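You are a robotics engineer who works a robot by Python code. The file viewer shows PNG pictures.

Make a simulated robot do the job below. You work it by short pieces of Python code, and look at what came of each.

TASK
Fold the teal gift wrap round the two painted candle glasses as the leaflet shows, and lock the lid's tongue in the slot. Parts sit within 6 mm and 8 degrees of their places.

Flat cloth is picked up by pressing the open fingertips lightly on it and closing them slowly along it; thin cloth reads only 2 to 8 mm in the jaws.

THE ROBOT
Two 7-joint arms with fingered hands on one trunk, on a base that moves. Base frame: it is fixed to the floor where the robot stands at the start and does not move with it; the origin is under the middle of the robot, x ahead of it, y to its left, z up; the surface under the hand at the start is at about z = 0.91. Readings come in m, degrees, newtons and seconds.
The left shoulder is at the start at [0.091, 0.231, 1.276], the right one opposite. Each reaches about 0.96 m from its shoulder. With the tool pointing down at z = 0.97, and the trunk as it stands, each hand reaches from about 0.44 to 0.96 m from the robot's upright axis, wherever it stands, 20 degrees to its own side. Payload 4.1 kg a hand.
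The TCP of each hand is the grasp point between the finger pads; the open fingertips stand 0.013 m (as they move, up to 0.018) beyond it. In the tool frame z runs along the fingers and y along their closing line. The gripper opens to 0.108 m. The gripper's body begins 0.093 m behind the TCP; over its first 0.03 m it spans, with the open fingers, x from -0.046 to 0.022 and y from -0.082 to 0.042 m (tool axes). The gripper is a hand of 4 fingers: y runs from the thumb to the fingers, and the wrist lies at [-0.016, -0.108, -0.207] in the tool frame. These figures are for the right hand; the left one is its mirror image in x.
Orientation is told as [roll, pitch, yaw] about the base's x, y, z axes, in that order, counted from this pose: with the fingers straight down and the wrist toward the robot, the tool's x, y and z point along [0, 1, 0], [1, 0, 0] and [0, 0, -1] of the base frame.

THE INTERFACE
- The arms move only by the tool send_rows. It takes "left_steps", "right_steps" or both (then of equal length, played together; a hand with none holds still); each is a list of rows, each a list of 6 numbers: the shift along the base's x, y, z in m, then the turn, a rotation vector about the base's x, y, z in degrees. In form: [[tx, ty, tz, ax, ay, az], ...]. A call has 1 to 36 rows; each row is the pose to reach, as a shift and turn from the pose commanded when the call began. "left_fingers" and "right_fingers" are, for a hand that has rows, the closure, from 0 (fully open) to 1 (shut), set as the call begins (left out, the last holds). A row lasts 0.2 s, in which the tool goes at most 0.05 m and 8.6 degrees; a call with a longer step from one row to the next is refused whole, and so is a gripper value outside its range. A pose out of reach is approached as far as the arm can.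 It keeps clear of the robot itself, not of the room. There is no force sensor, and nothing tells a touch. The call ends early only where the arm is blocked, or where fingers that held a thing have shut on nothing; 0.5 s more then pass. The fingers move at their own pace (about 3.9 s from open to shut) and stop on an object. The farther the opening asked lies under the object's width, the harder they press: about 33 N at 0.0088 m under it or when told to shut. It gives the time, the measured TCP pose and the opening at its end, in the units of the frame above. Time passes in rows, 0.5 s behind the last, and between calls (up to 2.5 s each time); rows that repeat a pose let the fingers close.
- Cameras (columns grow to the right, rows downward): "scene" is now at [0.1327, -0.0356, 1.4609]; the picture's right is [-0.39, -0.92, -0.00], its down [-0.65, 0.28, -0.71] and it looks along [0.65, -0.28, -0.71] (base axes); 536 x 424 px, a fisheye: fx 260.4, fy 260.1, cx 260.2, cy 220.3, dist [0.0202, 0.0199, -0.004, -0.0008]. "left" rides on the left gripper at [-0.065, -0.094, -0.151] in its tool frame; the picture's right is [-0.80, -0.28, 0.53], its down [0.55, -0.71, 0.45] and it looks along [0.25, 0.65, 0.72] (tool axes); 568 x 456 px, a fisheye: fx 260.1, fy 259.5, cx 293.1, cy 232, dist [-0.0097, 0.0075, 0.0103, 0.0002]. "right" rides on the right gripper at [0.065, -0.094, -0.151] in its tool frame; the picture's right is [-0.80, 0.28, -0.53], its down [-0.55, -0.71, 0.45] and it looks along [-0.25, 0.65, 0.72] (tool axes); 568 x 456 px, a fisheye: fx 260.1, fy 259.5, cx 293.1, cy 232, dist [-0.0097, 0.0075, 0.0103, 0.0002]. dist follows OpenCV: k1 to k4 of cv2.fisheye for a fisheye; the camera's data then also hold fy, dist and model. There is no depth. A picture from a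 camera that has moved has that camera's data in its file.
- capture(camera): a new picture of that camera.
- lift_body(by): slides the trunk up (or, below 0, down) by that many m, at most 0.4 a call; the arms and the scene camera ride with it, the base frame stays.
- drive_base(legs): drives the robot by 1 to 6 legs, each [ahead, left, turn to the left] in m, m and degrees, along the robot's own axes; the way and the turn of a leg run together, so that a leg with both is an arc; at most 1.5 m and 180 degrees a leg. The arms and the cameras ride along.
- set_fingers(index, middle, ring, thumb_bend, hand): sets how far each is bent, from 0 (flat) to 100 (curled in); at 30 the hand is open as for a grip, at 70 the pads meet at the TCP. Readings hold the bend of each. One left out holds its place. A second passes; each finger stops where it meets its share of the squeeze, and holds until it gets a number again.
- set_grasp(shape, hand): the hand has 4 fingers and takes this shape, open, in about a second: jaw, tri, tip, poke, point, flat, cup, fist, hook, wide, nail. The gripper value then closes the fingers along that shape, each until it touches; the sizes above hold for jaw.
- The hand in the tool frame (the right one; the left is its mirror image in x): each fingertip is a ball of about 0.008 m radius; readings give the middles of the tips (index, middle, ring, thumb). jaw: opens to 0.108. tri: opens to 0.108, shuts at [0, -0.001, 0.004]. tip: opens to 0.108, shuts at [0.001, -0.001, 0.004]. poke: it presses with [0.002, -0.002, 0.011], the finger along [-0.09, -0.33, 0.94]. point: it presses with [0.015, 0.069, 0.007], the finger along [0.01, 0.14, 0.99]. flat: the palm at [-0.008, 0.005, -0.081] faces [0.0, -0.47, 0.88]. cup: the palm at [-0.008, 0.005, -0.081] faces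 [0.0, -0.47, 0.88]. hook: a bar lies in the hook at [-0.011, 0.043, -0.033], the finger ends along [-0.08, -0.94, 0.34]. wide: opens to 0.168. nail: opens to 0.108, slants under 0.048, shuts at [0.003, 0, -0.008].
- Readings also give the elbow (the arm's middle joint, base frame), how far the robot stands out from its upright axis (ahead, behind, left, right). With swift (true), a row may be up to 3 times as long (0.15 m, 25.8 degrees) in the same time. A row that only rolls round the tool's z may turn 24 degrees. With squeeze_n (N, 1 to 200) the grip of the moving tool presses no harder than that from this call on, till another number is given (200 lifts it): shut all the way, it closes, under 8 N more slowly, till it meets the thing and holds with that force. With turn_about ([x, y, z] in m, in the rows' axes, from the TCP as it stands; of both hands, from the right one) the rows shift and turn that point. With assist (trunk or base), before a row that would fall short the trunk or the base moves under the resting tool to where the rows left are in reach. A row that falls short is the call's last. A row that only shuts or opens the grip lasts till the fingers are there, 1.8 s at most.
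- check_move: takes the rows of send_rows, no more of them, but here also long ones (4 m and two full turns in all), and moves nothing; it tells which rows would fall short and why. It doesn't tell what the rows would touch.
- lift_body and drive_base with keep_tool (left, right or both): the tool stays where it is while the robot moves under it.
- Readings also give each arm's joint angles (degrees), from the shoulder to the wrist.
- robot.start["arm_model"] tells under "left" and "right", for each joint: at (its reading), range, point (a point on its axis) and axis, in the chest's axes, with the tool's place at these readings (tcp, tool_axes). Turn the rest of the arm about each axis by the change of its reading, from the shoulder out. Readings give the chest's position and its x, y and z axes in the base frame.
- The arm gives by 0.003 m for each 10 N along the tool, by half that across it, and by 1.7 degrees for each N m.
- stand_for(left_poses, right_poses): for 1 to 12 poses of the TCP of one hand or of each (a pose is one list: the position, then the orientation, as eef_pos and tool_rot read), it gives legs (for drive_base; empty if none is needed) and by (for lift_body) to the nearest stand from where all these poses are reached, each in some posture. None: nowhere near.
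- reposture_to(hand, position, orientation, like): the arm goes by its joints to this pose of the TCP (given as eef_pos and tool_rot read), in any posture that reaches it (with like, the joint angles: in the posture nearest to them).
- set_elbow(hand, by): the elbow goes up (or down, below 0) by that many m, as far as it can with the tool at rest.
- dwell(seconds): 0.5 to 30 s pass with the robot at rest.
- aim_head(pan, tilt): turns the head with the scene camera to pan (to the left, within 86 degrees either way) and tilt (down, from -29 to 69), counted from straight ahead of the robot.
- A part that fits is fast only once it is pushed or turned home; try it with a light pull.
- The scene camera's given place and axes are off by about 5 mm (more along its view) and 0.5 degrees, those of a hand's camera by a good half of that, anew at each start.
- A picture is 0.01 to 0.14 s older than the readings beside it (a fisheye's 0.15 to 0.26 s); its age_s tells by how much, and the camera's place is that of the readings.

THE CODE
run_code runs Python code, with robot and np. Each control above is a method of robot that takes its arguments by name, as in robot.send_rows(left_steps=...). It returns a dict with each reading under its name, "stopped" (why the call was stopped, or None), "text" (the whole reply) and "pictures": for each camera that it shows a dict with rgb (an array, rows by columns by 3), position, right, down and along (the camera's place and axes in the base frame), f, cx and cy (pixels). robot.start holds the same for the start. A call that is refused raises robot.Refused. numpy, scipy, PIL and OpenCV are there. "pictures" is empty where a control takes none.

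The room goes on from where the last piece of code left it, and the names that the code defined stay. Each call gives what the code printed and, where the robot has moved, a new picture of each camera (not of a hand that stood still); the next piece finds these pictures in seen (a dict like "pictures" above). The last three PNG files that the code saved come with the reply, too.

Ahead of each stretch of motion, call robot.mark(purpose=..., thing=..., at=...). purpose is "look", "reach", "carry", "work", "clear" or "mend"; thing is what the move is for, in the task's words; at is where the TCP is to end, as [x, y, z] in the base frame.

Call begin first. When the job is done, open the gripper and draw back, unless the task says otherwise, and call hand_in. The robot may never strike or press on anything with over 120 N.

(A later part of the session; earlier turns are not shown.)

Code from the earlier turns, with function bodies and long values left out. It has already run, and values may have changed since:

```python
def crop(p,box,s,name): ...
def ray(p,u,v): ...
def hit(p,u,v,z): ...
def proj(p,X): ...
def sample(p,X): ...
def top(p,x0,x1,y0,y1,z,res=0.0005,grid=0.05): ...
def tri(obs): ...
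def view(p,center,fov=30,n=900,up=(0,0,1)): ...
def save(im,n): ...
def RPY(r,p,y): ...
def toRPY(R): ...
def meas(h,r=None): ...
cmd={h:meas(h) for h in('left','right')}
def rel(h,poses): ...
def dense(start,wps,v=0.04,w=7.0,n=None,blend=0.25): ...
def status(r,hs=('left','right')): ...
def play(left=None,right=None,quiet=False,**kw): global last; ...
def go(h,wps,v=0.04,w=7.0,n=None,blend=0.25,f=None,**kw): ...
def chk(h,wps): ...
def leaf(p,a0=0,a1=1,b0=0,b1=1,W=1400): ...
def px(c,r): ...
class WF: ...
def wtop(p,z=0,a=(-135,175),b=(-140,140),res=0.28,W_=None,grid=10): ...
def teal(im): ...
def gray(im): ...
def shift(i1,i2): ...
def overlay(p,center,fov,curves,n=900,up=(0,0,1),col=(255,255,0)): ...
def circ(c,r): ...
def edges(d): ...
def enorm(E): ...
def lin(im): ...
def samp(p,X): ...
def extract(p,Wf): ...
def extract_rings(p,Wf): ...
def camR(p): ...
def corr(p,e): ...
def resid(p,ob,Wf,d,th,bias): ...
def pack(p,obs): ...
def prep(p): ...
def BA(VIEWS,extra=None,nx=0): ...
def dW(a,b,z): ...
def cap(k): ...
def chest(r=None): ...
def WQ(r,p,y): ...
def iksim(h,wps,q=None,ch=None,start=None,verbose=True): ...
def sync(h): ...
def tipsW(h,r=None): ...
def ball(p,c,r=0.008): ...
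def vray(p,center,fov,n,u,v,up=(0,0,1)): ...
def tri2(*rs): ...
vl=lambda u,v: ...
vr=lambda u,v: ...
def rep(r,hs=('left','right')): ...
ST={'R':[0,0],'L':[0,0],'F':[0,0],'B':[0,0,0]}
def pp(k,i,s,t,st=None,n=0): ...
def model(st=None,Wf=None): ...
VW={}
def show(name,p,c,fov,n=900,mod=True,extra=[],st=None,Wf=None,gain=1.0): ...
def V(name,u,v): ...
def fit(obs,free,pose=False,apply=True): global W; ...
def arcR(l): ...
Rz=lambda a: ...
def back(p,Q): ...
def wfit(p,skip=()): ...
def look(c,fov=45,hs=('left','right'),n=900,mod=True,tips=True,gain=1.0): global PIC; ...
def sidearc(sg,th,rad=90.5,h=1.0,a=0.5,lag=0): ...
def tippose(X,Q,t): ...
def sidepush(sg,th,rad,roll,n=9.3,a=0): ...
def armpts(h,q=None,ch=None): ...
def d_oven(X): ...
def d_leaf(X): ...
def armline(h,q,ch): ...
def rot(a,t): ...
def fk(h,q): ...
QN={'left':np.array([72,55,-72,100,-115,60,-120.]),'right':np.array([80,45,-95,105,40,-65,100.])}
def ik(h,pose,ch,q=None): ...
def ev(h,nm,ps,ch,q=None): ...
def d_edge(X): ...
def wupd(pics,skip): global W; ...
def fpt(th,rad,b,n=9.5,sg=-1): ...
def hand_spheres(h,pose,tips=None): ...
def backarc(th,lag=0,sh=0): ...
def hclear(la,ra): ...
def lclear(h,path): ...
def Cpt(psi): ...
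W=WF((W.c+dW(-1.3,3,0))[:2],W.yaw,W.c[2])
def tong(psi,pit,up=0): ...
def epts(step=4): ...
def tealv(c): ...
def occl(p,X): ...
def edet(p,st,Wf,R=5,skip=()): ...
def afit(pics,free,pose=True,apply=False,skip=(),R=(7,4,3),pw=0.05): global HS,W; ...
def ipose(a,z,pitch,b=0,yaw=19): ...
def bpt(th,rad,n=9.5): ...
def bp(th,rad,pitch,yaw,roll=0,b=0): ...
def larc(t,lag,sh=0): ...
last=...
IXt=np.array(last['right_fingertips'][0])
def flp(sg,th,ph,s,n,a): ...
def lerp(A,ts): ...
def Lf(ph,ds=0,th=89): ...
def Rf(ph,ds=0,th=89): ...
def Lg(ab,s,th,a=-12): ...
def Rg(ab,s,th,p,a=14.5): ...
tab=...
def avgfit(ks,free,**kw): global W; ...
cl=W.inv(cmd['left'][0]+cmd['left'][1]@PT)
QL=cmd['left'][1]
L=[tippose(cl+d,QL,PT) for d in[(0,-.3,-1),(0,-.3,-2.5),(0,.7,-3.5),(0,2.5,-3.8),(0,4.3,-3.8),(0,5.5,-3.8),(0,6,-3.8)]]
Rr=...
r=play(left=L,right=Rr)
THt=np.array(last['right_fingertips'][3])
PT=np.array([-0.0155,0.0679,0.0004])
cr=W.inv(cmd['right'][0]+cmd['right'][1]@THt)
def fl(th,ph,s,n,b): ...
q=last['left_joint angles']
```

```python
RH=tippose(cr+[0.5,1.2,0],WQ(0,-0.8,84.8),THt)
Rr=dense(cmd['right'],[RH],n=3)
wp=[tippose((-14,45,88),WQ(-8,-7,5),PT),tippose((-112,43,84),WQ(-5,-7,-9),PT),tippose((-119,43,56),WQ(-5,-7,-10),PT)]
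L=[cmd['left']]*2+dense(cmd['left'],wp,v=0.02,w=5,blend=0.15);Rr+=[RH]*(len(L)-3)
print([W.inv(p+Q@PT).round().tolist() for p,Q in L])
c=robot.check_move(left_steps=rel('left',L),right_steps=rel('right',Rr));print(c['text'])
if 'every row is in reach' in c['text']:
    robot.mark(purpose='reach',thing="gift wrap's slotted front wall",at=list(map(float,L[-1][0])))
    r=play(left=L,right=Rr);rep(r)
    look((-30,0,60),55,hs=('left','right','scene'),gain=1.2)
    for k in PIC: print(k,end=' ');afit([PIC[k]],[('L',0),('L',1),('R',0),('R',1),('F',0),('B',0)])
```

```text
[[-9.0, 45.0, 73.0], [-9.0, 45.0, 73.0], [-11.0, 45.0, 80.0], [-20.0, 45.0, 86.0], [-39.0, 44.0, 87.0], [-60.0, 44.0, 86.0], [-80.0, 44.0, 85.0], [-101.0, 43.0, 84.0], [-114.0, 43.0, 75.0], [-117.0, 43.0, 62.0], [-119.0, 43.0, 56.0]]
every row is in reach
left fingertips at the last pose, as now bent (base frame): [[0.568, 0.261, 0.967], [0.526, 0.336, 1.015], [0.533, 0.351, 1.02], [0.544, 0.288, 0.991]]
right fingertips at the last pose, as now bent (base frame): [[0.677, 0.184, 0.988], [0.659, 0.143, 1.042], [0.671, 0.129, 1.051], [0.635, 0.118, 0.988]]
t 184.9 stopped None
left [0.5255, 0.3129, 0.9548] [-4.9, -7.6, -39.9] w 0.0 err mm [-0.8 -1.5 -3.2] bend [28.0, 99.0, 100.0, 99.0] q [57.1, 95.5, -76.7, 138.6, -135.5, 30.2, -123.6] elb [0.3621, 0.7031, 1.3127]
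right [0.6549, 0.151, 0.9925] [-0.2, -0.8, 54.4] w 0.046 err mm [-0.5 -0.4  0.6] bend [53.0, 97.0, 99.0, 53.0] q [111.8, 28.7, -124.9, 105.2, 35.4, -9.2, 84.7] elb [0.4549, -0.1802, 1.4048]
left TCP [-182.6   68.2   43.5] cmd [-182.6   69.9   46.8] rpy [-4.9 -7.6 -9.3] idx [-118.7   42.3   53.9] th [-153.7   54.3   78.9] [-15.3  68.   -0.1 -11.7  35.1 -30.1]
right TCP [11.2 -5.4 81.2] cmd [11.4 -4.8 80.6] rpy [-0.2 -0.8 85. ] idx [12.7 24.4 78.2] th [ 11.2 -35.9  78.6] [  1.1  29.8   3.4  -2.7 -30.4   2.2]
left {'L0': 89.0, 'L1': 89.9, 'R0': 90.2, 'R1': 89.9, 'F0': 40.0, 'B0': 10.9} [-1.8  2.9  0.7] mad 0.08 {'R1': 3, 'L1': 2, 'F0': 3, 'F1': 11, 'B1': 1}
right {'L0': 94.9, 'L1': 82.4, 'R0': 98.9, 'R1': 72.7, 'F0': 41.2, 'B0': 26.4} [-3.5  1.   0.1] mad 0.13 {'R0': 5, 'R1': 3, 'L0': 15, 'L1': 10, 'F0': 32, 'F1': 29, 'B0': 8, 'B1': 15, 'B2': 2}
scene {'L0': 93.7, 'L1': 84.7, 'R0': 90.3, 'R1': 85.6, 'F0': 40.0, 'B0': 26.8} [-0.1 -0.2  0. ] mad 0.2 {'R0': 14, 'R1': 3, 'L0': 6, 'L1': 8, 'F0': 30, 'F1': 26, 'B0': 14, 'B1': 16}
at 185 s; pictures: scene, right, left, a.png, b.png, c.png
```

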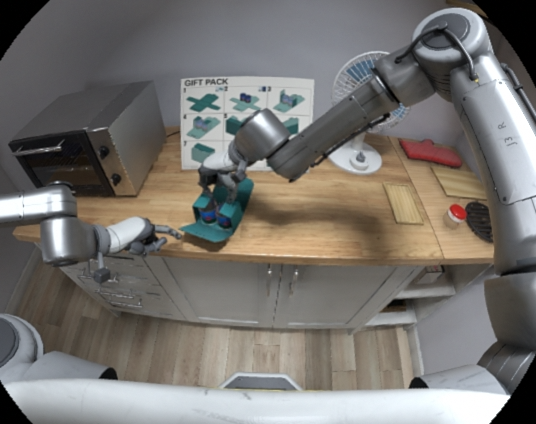

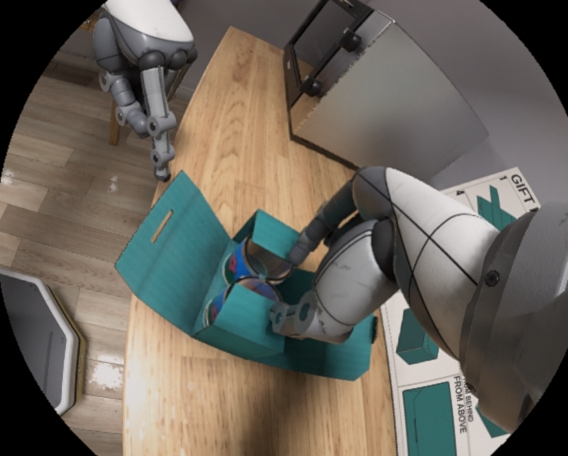

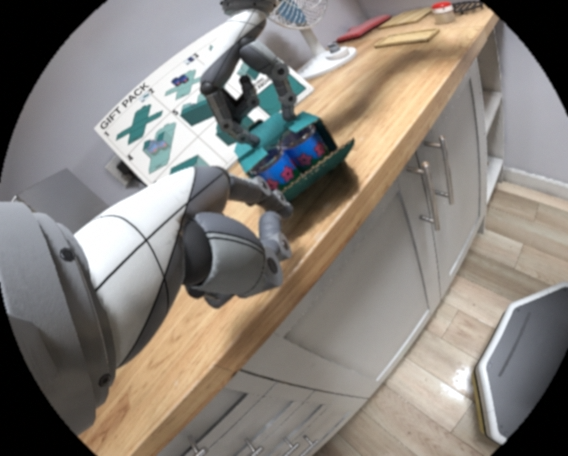

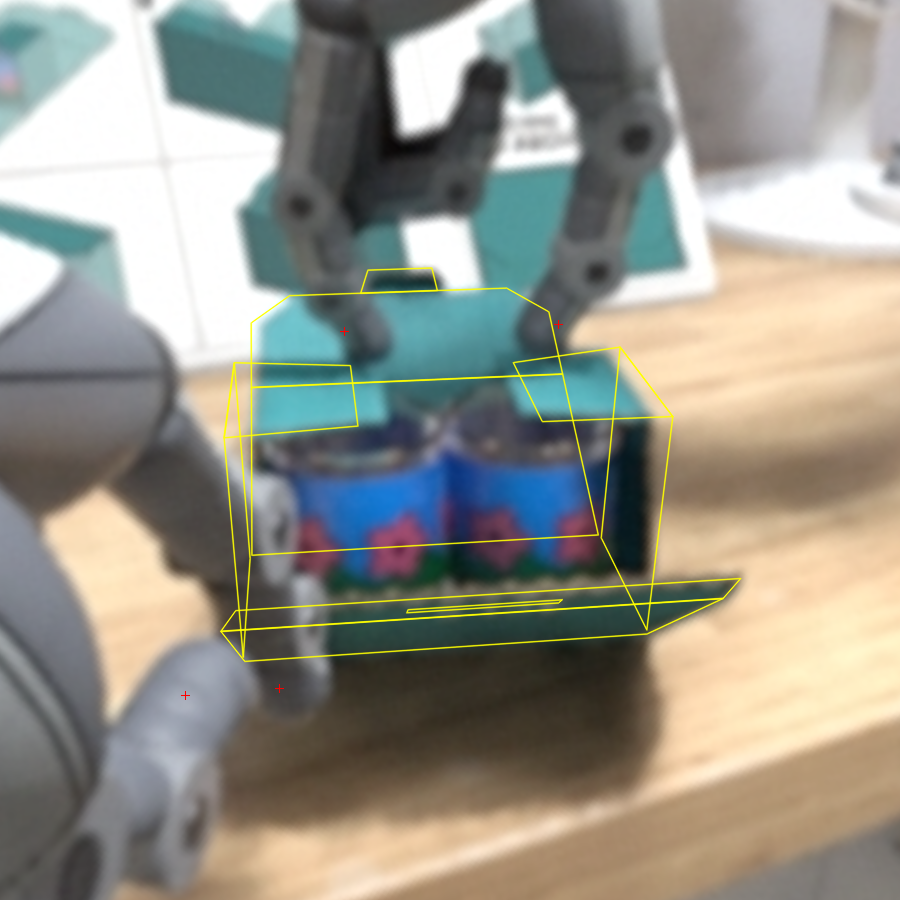

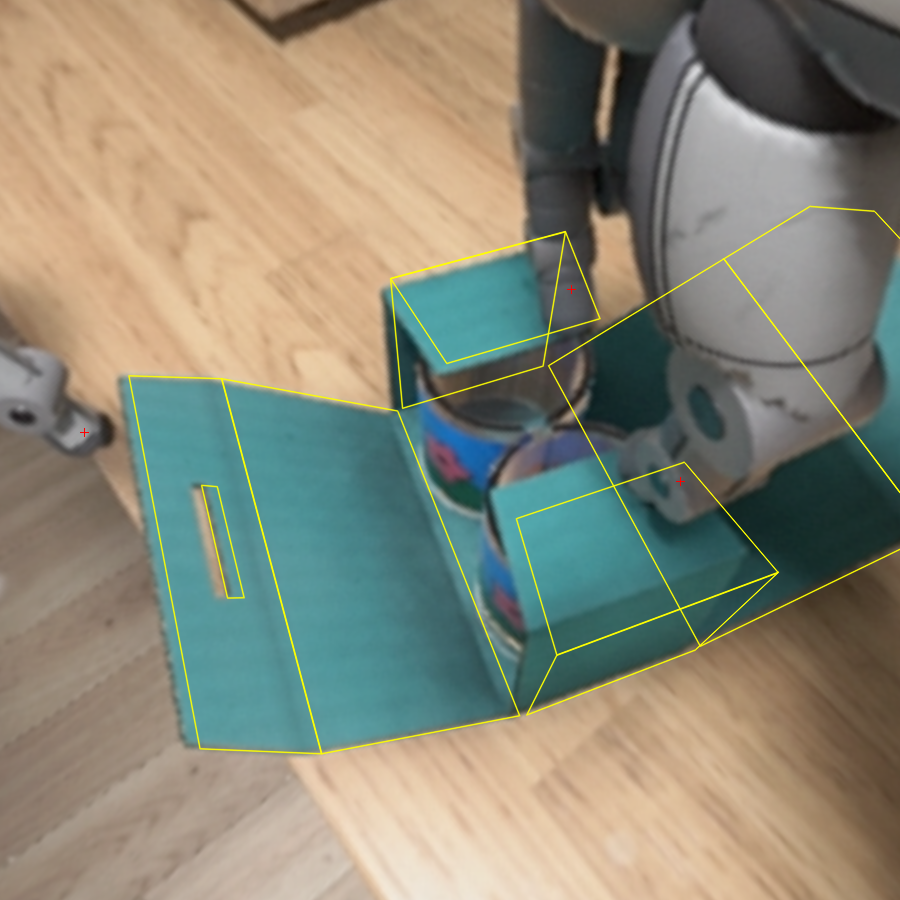

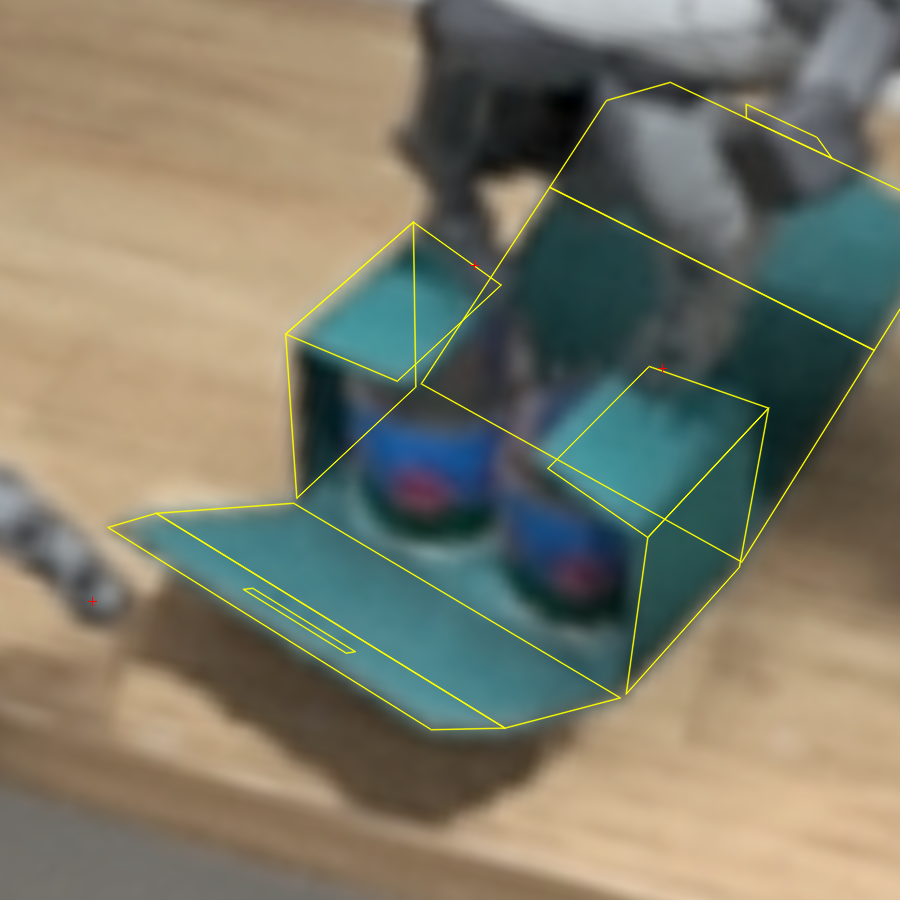

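```python
r=robot.capture(camera='right');print(r['text']);print([k for k in r])
```

```text
taken
['stopped', 'text', 'taken', 'pictures']
at 186 s; pictures: none, as the robot has not moved
```

```python
old=PIC['right'];look((0,0,65),35,hs=('left','right'),gain=1.2,mod=False);show('c',old,(0,0,65),VW['b'][2],mod=False,gain=1.2)
```

```text
at 186 s; pictures: a.png, b.png, c.png
```

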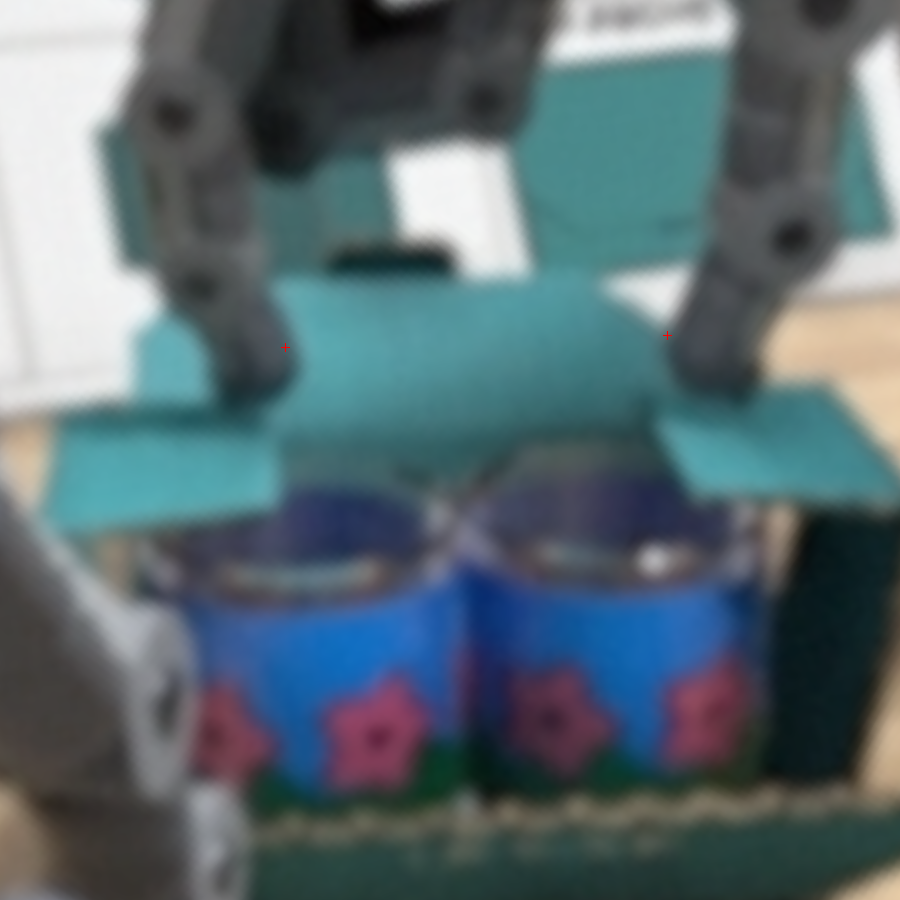

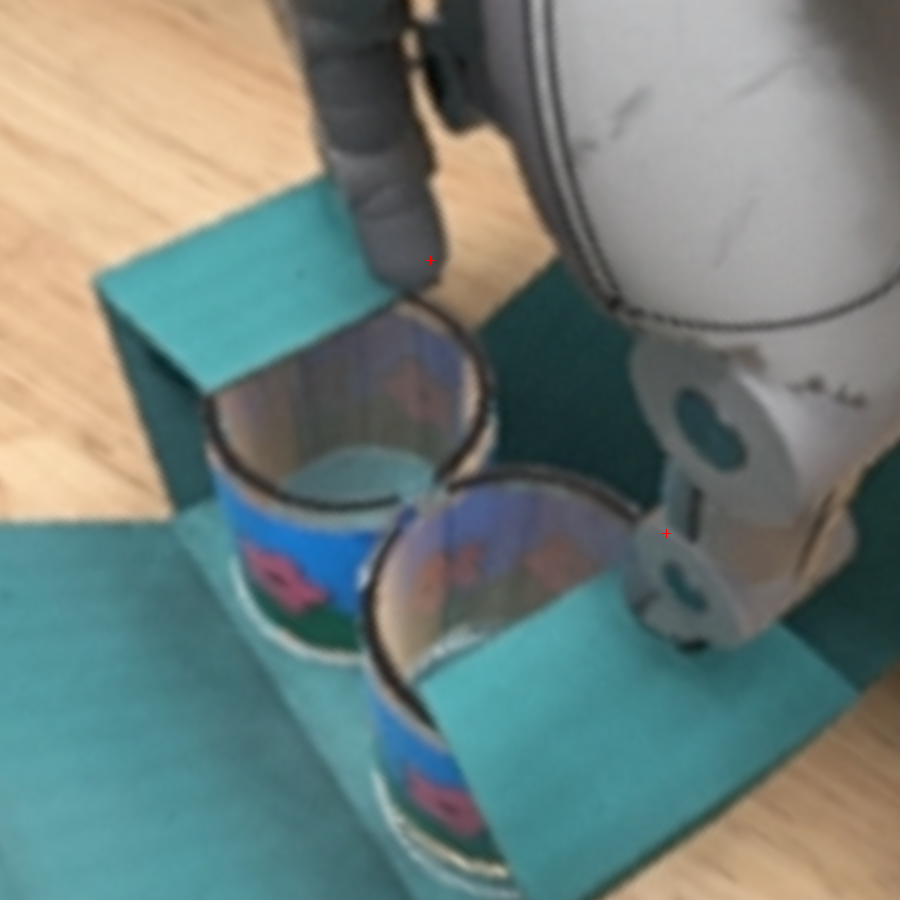

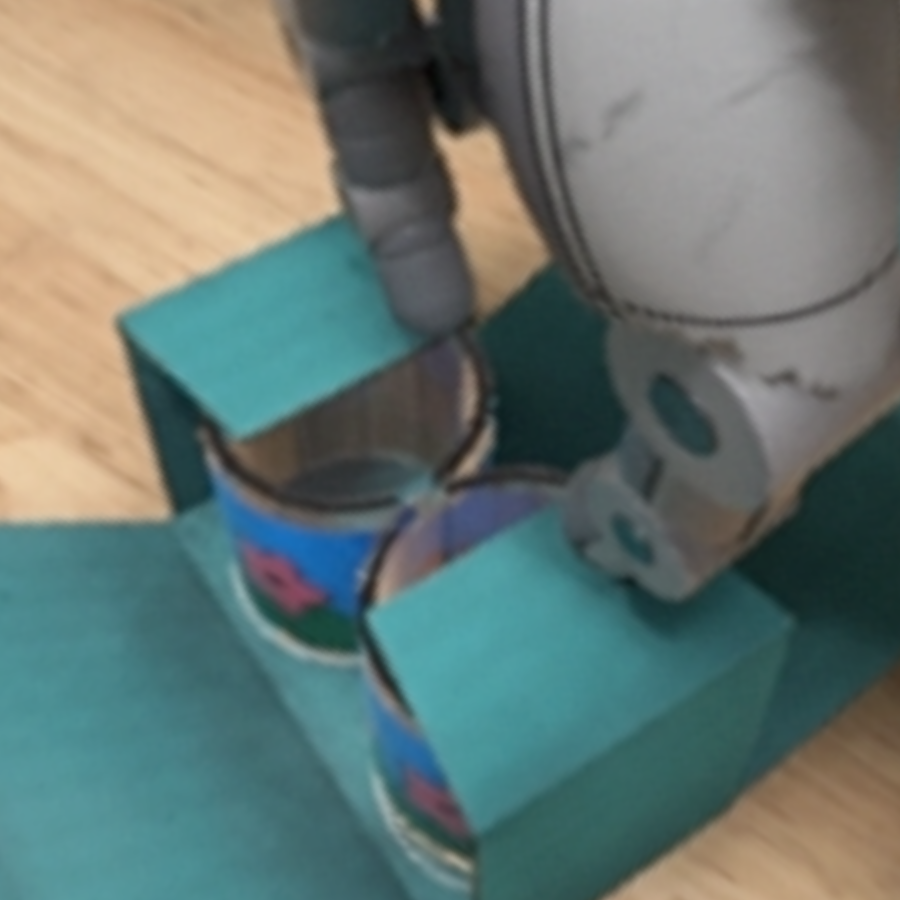

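```python
ST.update(L=[86,90],R=[86,88]);PIC['scene']=cap('scene')
for k in PIC: print(k,end=' ');afit([PIC[k]],[('L',0),('L',1),('R',0),('R',1),('F',0)])
# front corners: base, crease, flap end
obsb=[(('L',0,0,-27.3),V('b',175,513)),(('L',0,65.5,-27.3),V('b',96,284)),(('L',1,33.6,-22.5),V('b',208,394)),(('R',1,33.6,-22.5),V('b',417,690)),(('R',1,0,27.3),V('b',858,694))]
fit(obsb,[('L',0),('L',1),('R',0),('R',1)],pose=True,apply=False)
for nm,a,b in[('Lcrease',(46,528),(96,280)),('Lend',(281,508),(208,390)),('Rend',(693,494),(417,685)),('Rcrease back',(828,387),(858,692))]:
    X,e=tri2(V('a',*a),V('b',*b));print(nm,W.inv(X).round(1),e)
```

```text
left {'L0': 84.8, 'L1': 88.9, 'R0': 86.3, 'R1': 88.2, 'F0': 40.9} [-4.7 -1.7  0. ] mad 0.07 {'R1': 4, 'L1': 1, 'F1': 10, 'B1': 1, 'B2': 1}
right {'L0': 88.3, 'L1': 82.4, 'R0': 82.1, 'R1': 94.7, 'F0': 42.0} [-3.9  0.9  0. ] mad 0.17 {'R0': 12, 'R1': 5, 'L0': 16, 'L1': 8, 'F0': 32, 'F1': 29, 'B0': 8, 'B1': 15, 'B2': 1}
scene {'L0': 87.5, 'L1': 86.8, 'R0': 78.1, 'R1': 80.2, 'F0': 40.5} [-0.9  0.4 -0.2] mad 0.16 {'R0': 10, 'R1': 3, 'L0': 11, 'L1': 4, 'F0': 30, 'F1': 26, 'B0': 14, 'B1': 16}
[85.3 90.8 82.6 96.  -3.6  0.2 -0.3] res [0.1 0.2 0.4 0.  0.1]
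Lcrease [-30.8  59.3  68.2] [np.float64(0.3), np.float64(0.3)]
Lend [-26.6  27.4  68.4] [np.float64(0.9), np.float64(0.9)]
Rend [-26.7 -31.8  67.5] [np.float64(0.6), np.float64(0.6)]
Rcrease back [ 23.1 -65.6  64.9] [np.float64(0.9), np.float64(0.9)]
at 186 s; pictures: none, as the robot has not moved
```

```python
robot.mark(purpose='work',thing="gift wrap's dust flaps",at=list(map(float,cmd['right'][0])))
last=r=robot.set_fingers(thumb_bend=54,hand='right');status(r);rep(r)
ST.update(L=[86.5,88],R=[92,85])
look((0,0,65),40,hs=('left','right','scene'),gain=1.2)
for k in PIC: print(k,end=' ');afit([PIC[k]],[('L',0),('L',1),('R',0),('R',1),('F',0)])
```

```text
t 186.7 stopped None
left [0.5258, 0.3129, 0.9548] [-4.9, -7.6, -40.0] w 0.0 err mm [-0.5 -1.5 -3.2] bend [28.0, 99.0, 100.0, 99.0] q [57.1, 95.4, -76.7, 138.6, -135.4, 30.3, -123.6] elb [0.3621, 0.7031, 1.3127]
right [0.6553, 0.1508, 0.9923] [-0.2, -0.8, 54.4] w 0.0455 err mm [-0.1 -0.6  0.4] bend [46.0, 94.0, 96.0, 58.0] q [111.7, 28.7, -124.9, 105.1, 35.3, -9.2, 84.7] elb [0.4549, -0.1802, 1.4048]
left TCP [-182.3   68.4   43.5] cmd [-182.6   69.9   46.8] rpy [-4.9 -7.6 -9.4] idx [-118.5   42.3   53.9] th [-153.5   54.4   78.9] [-15.3  68.   -0.1 -11.7  35.1 -30.1]
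right TCP [11.6 -5.3 81. ] cmd [11.4 -4.8 80.6] rpy [-0.2 -0.8 85. ] idx [15.  32.1 76.8] th [ 11.1 -27.9  78.8] [  0.   37.5   4.8  -1.4 -22.5   1.9]
left {'L0': 86.5, 'L1': 88.0, 'R0': 91.6, 'R1': 84.8, 'F0': 41.7} [-7.4  6.4  0.6] mad 0.2 {'R1': 5, 'F1': 8, 'B2': 2}
right {'L0': 87.0, 'L1': 80.2, 'R0': 89.0, 'R1': 82.4, 'F0': 42.4} [-4.   0.6  0. ] mad 0.19 {'R0': 10, 'R1': 12, 'L0': 16, 'L1': 10, 'F0': 32, 'F1': 29, 'B0': 13, 'B1': 15, 'B2': 1}
scene {'L0': 84.6, 'L1': 87.8, 'R0': 76.2, 'R1': 85.0, 'F0': 40.7} [-1.   0.1 -0.3] mad 0.13 {'R0': 12, 'L0': 12, 'L1': 4, 'F0': 30, 'F1': 26, 'B0': 13, 'B1': 16}
at 187 s; pictures: scene, a.png, b.png, c.png
```

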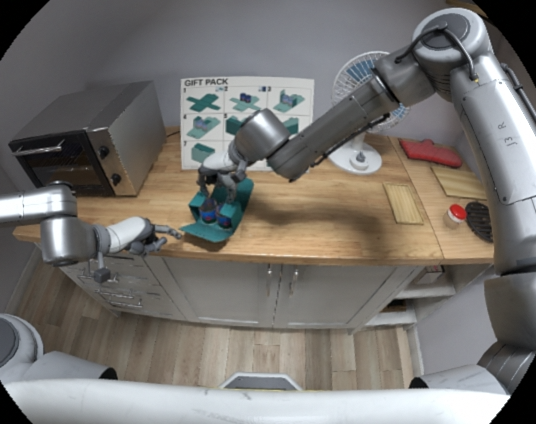

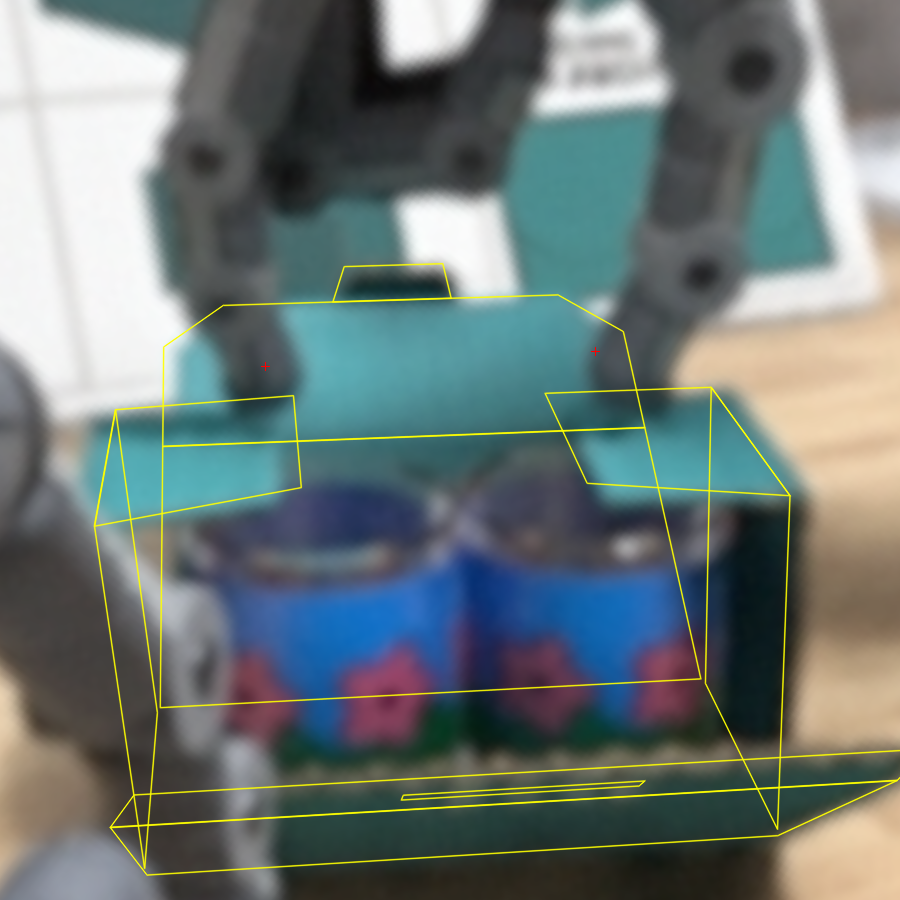

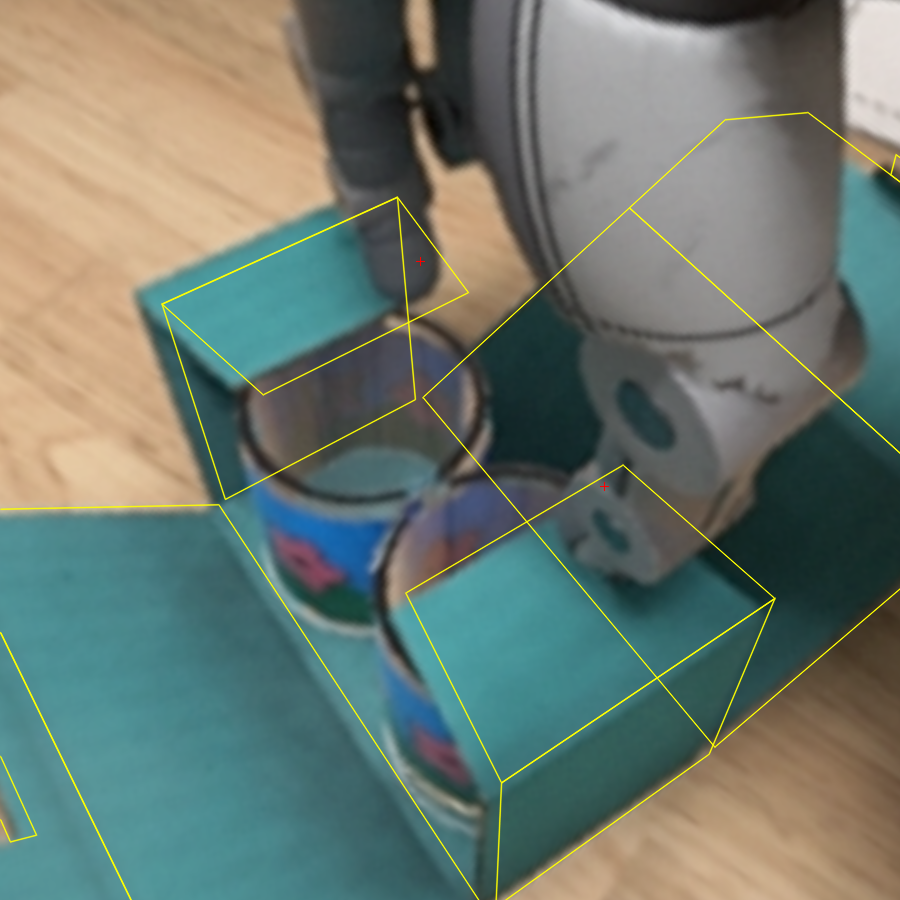

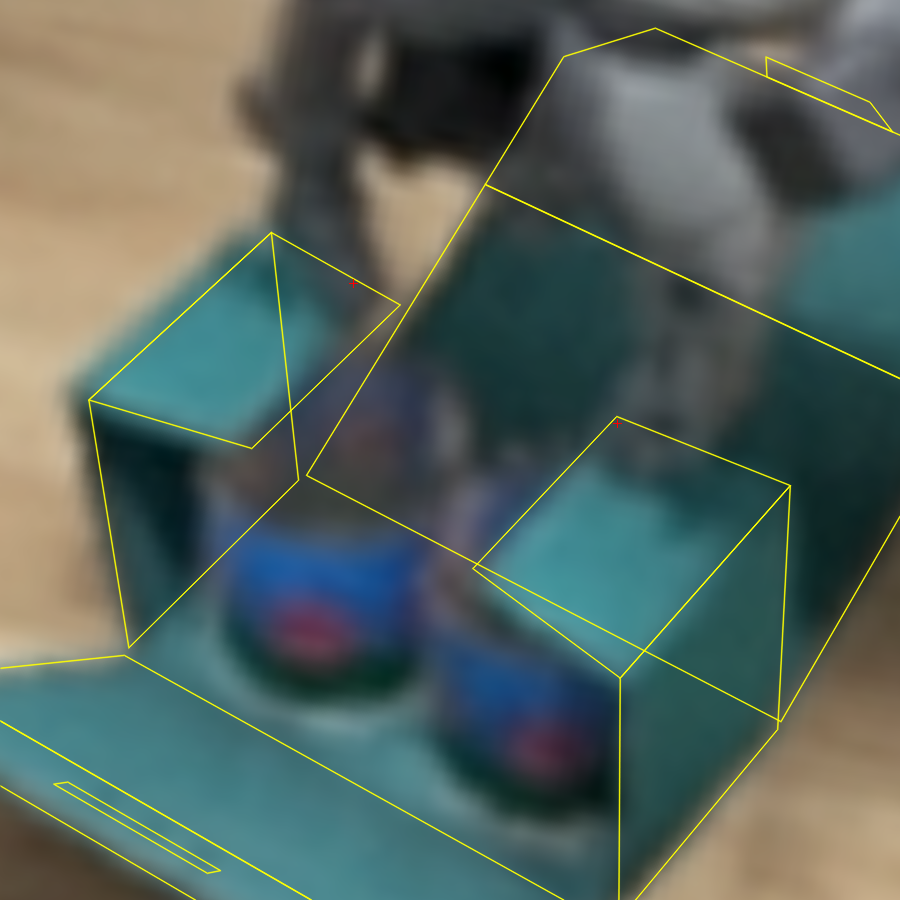

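```python
look((0,0,65),35,hs=('left','right'),gain=1.2,mod=False);show('c',PIC['right'],(10,35,68),15,mod=False,gain=1.3)
```

```text
at 187 s; pictures: a.png, b.png, c.png
```

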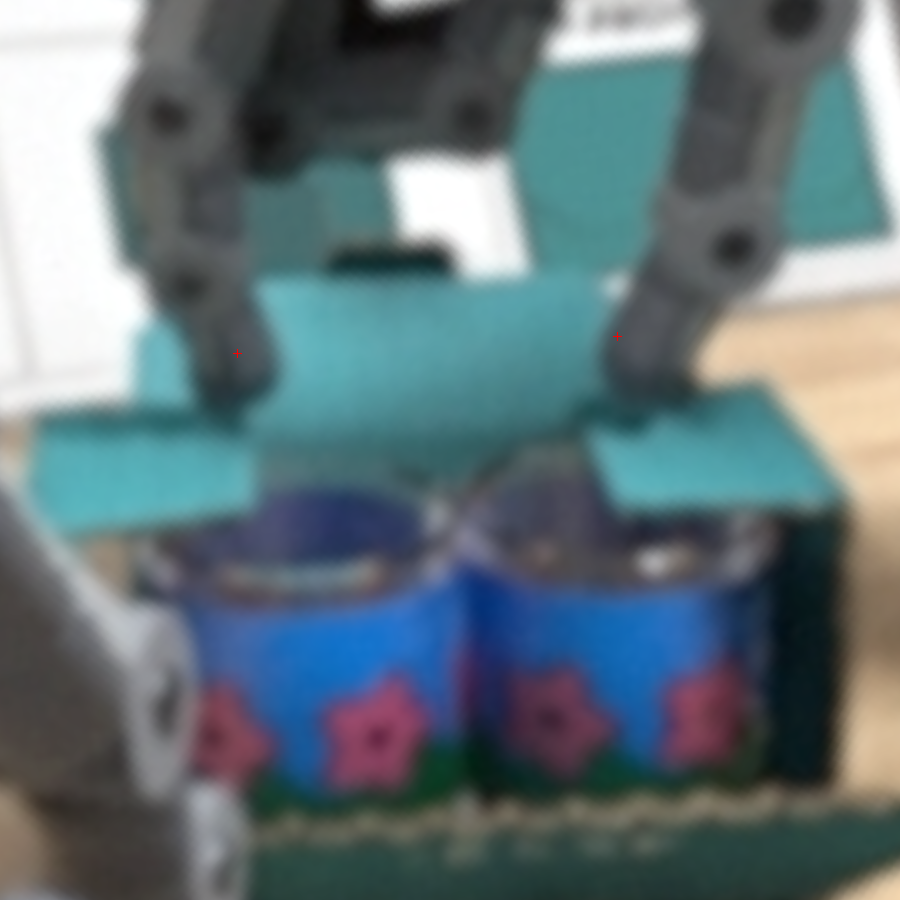

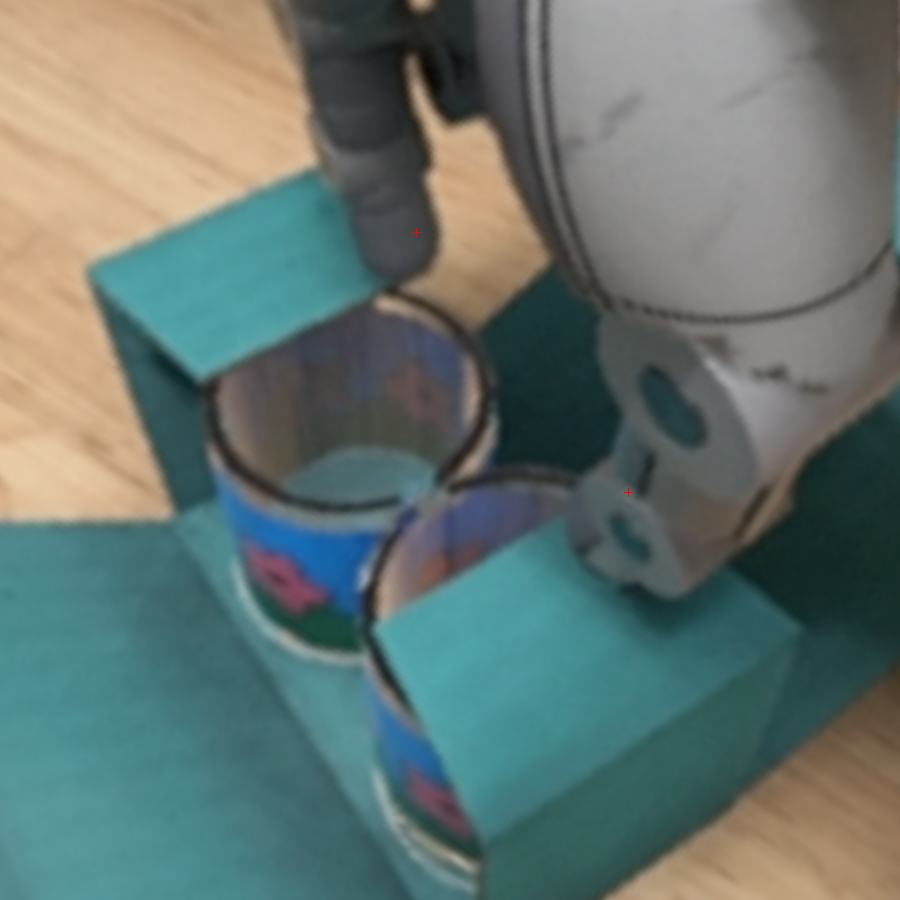

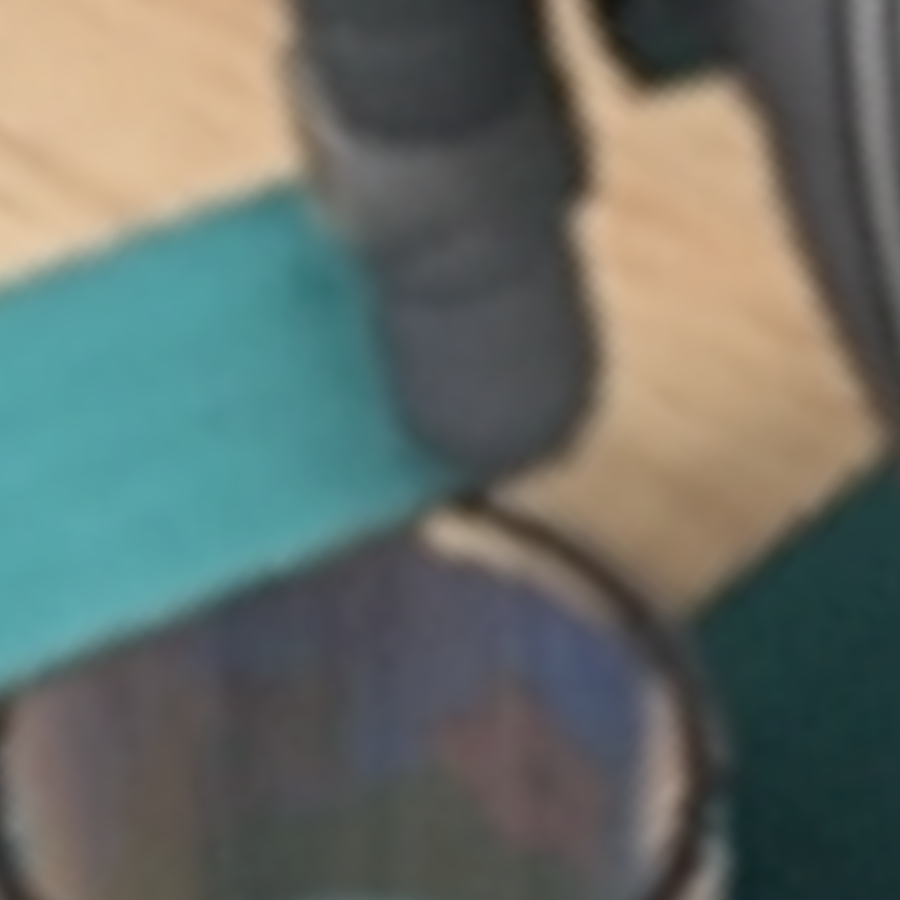

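```python
W=WF((W.c+dW(-1.5,0.3,0))[:2],W.yaw-0.1,W.c[2])
RH=(cmd['right'][0]+dW(-0.5,-4.5,-1.2),cmd['right'][1])
LA=[tippose(fl(th,0,s,n,44),WQ(ro,-7,-10),PT) for th,s,n,ro in[(41,29,11.5,-5),(50,27.7,10.8,-5),(62,26,9.8,-6),(75,24.3,9,-7),(88,23.3,8.5,-8)]]
L=lerp([cmd['left']]+LA,[0.25,0.65,1.05,1.5,2,2.45,2.9,3.35,3.8,4.2,4.6,4.87,5]);Rr=dense(cmd['right'],[RH],n=4);Rr+=[RH]*(len(L)-4)
print([W.inv(p+Q@PT).round().tolist() for p,Q in L])
c=robot.check_move(left_steps=rel('left',L),right_steps=rel('right',Rr));print(c['text'])
if 'every row is in reach' in c['text']:
    robot.mark(purpose='work',thing="gift wrap's slotted front wall",at=list(map(float,L[-1][0])))
    r=play(left=L,right=Rr);rep(r);ST.update(L=[89,88],R=[89,88],F=[88,1])
    look((-10,0,65),42,hs=('left','right','scene'),gain=1.2)
    for k in PIC: print(k,end=' ');afit([PIC[k]],[('L',0),('R',0),('F',0),('F',1)])
```

```text
[[-116.0, 43.0, 56.0], [-113.0, 43.0, 55.0], [-110.0, 44.0, 55.0], [-105.0, 44.0, 60.0], [-99.0, 44.0, 66.0], [-91.0, 44.0, 71.0], [-84.0, 44.0, 77.0], [-75.0, 44.0, 81.0], [-66.0, 44.0, 85.0], [-58.0, 44.0, 87.0], [-49.0, 44.0, 89.0], [-44.0, 44.0, 90.0], [-41.0, 44.0, 91.0]]
every row is in reach
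left fingertips at the last pose, as now bent (base frame): [[0.635, 0.221, 1.002], [0.594, 0.3, 1.048], [0.602, 0.316, 1.053], [0.612, 0.251, 1.025]]
right fingertips at the last pose, as now bent (base frame): [[0.674, 0.179, 0.985], [0.656, 0.139, 1.043], [0.668, 0.125, 1.052], [0.64, 0.13, 0.987]]
t 190.0 stopped None
left [0.5928, 0.2754, 0.9906] [-7.6, -7.4, -40.4] w 0.1038 err mm [-0.3 -1.1 -1.3] bend [28.0, 99.0, 100.0, 99.0] q [68.8, 89.2, -81.9, 126.1, -114.1, 28.0, -139.3] elb [0.4058, 0.6781, 1.3138]
right [0.6529, 0.1487, 0.99] [-0.3, -0.7, 54.3] w 0.044 err mm [ 0.2  0.9 -0.7] bend [47.0, 94.0, 96.0, 59.0] q [111.3, 29.1, -124.6, 105.8, 34.8, -9.8, 84.7] elb [0.4571, -0.1848, 1.4046]
left TCP [-104.2   69.7   79.3] cmd [-104.5   70.8   80.6] rpy [-7.6 -7.4 -9.7] idx [-41.7  43.8  89.6] th [-75.1  57.  115. ] [-15.   66.7   0.3 -11.7  35.1 -30.1]
right TCP [12.2 -8.7 78.7] cmd [12.4 -9.6 79.4] rpy [-0.3 -0.7 85. ] idx [15.5 28.8 74.4] th [ 10.6 -29.8  75.7] [  0.   37.5   4.8  -0.3 -21.2   2.8]
left {'L0': 89.8, 'R0': 87.4, 'F0': 86.2, 'F1': 0.8} [ 3.9 -1.4 -0.6] mad 0.17 {'R0': 16, 'L0': 11, 'F0': 26, 'F1': 17, 'B1': 6}
right {'L0': 88.2, 'R0': 94.0, 'F0': 87.3, 'F1': 0.0} [-2.1  1.1 -0.4] mad 0.27 {'R0': 18, 'R1': 12, 'L0': 15, 'L1': 14, 'F0': 19, 'F1': 26, 'B0': 9, 'B1': 15}
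scene {'L0': 85.9, 'R0': 89.0, 'F0': 88.0, 'F1': -3.6} [ 0.8 -3.1  1.6] mad 0.17 {'L0': 13, 'L1': 3, 'F0': 17, 'F1': 7, 'B0': 16, 'B1': 14}
at 190 s; pictures: scene, left, a.png, b.png, c.png
```

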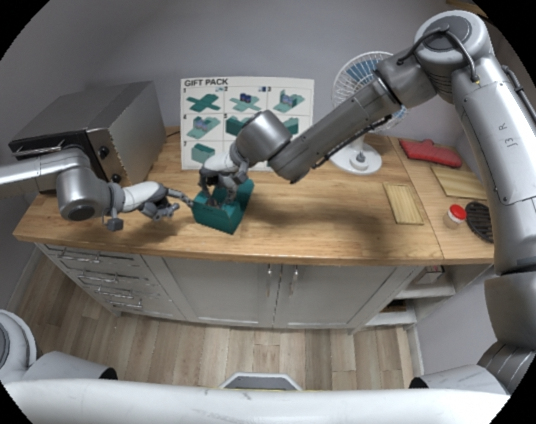

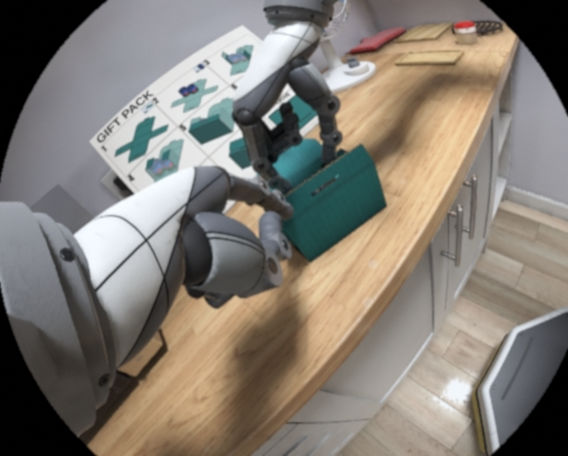

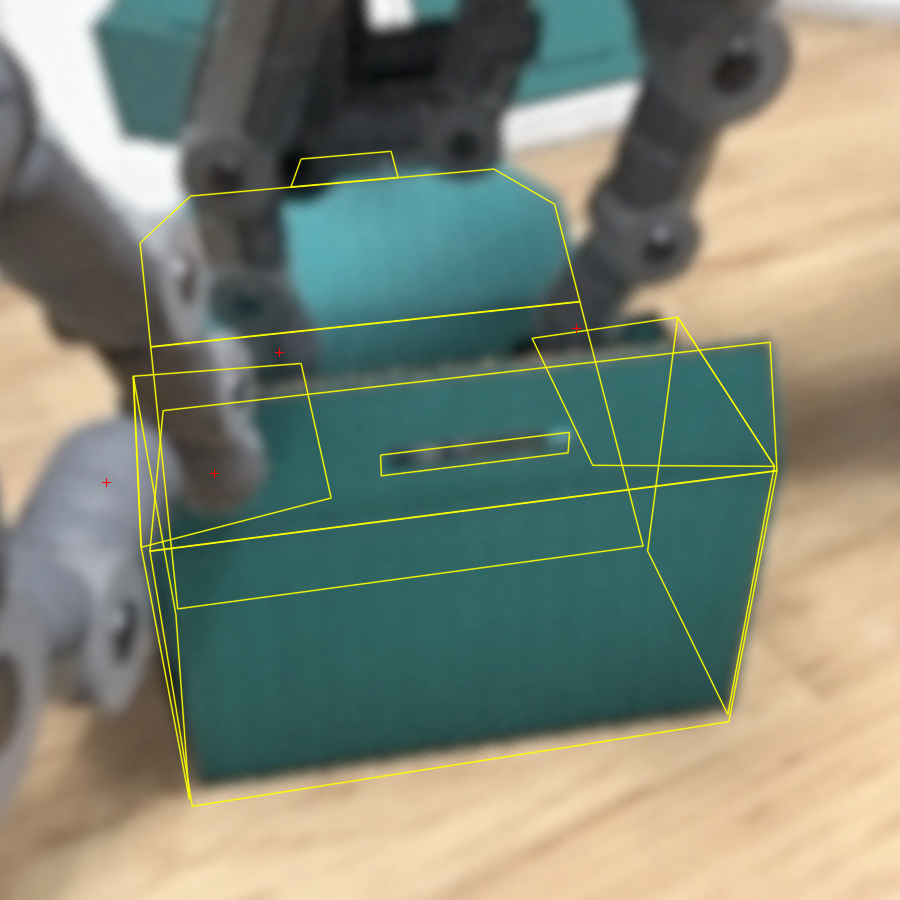

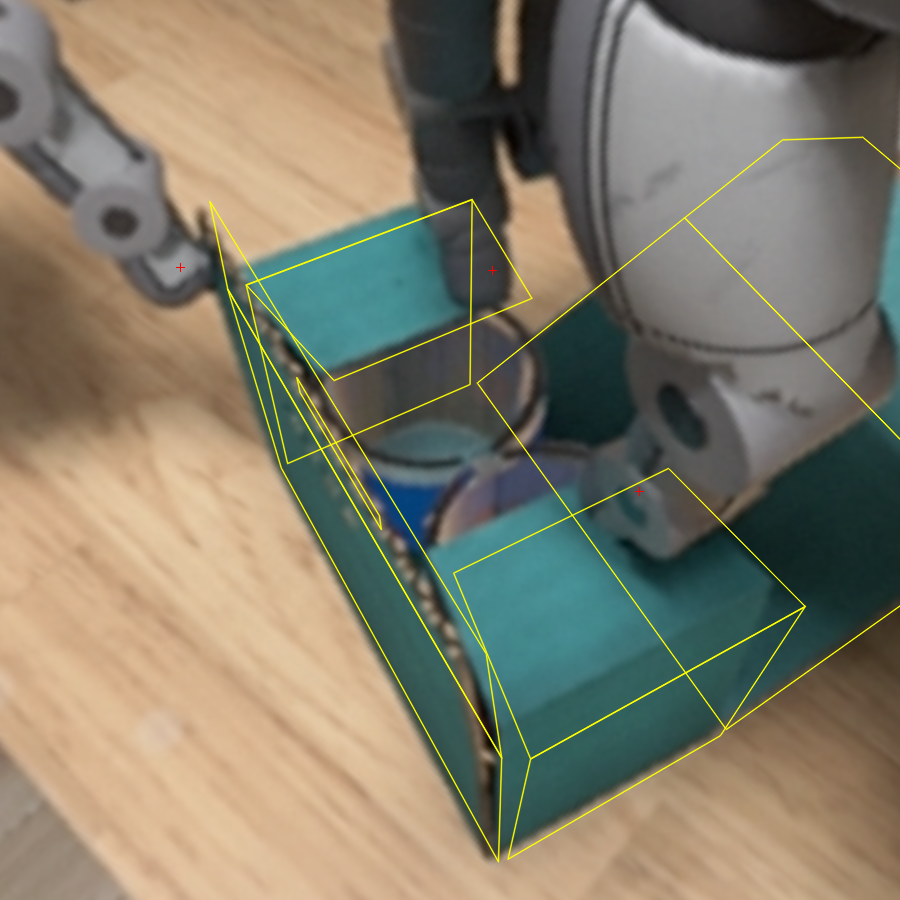

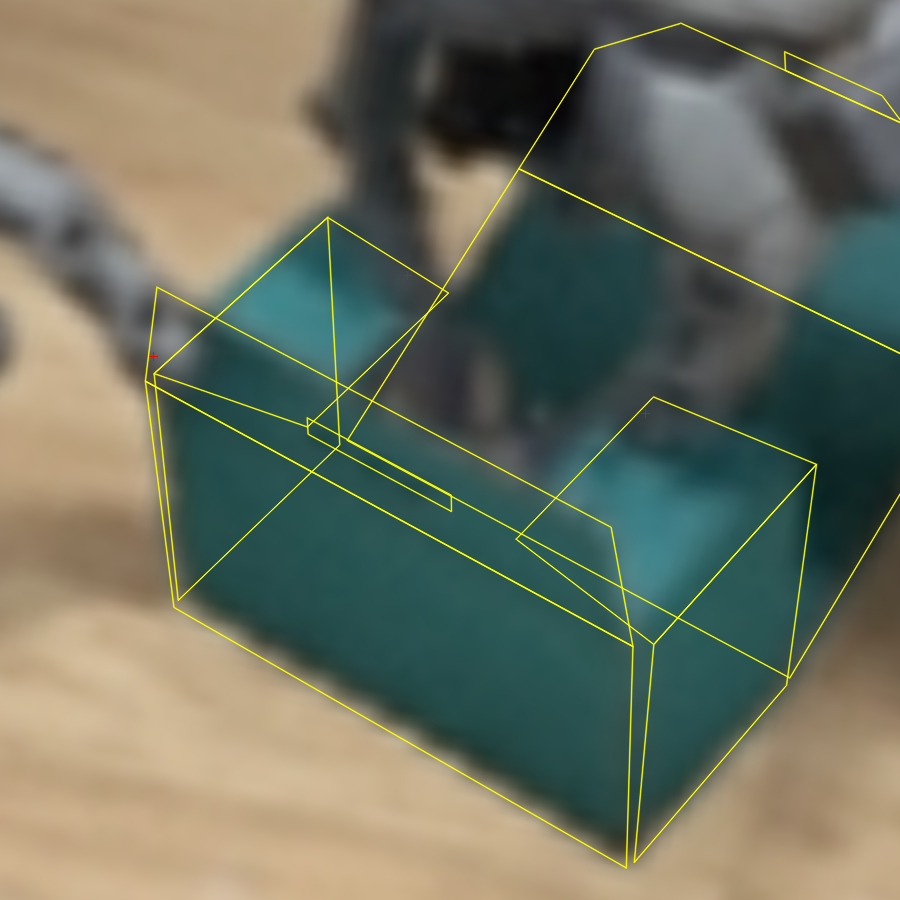

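```python
def Lh(th,ph,s,b,n=8.5): return tippose(fl(th,ph,s,n,b),WQ(-8-2*ph/90,-7,-10+3*ph/90),PT)
L=[Lh(*x) for x in[(89.5,0,23.3,44),(91.5,2,23,44),(91.7,9,22,44),(91.7,17,21,44.3),(91.7,26,20,44.6),(91.7,35,19,45),(91.7,43,18,45.3),(91.7,48,17.3,45.5)]]
robot.mark(purpose='work',thing="gift wrap's slotted ledge",at=list(map(float,Lh(91,89,8.5,50)[0])))
r=play(left=L);rep(r);ST.update(L=[88.5,89],R=[93.5,86],F=[91.7,45])
look((-10,0,65),42,hs=('left','right','scene'),gain=1.2)
for k in PIC: print(k,end=' ');afit([PIC[k]],[('L',0),('R',0),('F',0),('F',1)])
```

```text
t 191.8 stopped None
left [0.6104, 0.2654, 0.9865] [-9.0, -7.4, -38.9] w 0.0001 err mm [-0.4 -0.3  0.2] bend [27.0, 99.0, 100.0, 99.0] q [68.8, 86.4, -81.7, 122.7, -113.0, 27.8, -139.0] elb [0.4216, 0.6685, 1.3084]
left TCP [-83.9  70.1  75.2] cmd [-83.8  70.5  75. ] rpy [-9.  -7.4 -8.2] idx [-19.4  45.8  85.8] th [-54.5  58.9 111.1] [-14.9  68.1   0.5 -11.7  35.1 -30.1]
right TCP [12.  -8.6 78.7] cmd [12.4 -9.6 79.4] rpy [-0.3 -0.7 85. ] idx [15.3 28.8 74.4] th [ 10.5 -29.7  75.7] [  0.   37.5   4.8  -0.3 -21.2   2.8]
left {'L0': 89.1, 'R0': 89.5, 'F0': 89.2, 'F1': -2.5} [13.6  0.1 -7.4] mad 0.24 {'R0': 16, 'L0': 9, 'F0': 25, 'F1': 15, 'B1': 9}
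right {'L0': 86.7, 'R0': 95.8, 'F0': 93.6, 'F1': 45.0} [ 5.9 -0.  -7.2] mad 0.46 {'R0': 15, 'R1': 6, 'L0': 1, 'L1': 9, 'F0': 5, 'B0': 8, 'B1': 16, 'B2': 1}
scene {'L0': 84.8, 'R0': 95.3, 'F0': 87.1, 'F1': 22.7} [  5.3 -11.5  -1.2] mad 0.33 {'R0': 7, 'L0': 16, 'L1': 1, 'F0': 19, 'F1': 11, 'B0': 10, 'B1': 16}
at 192 s; pictures: scene, left, a.png, b.png, c.png
```

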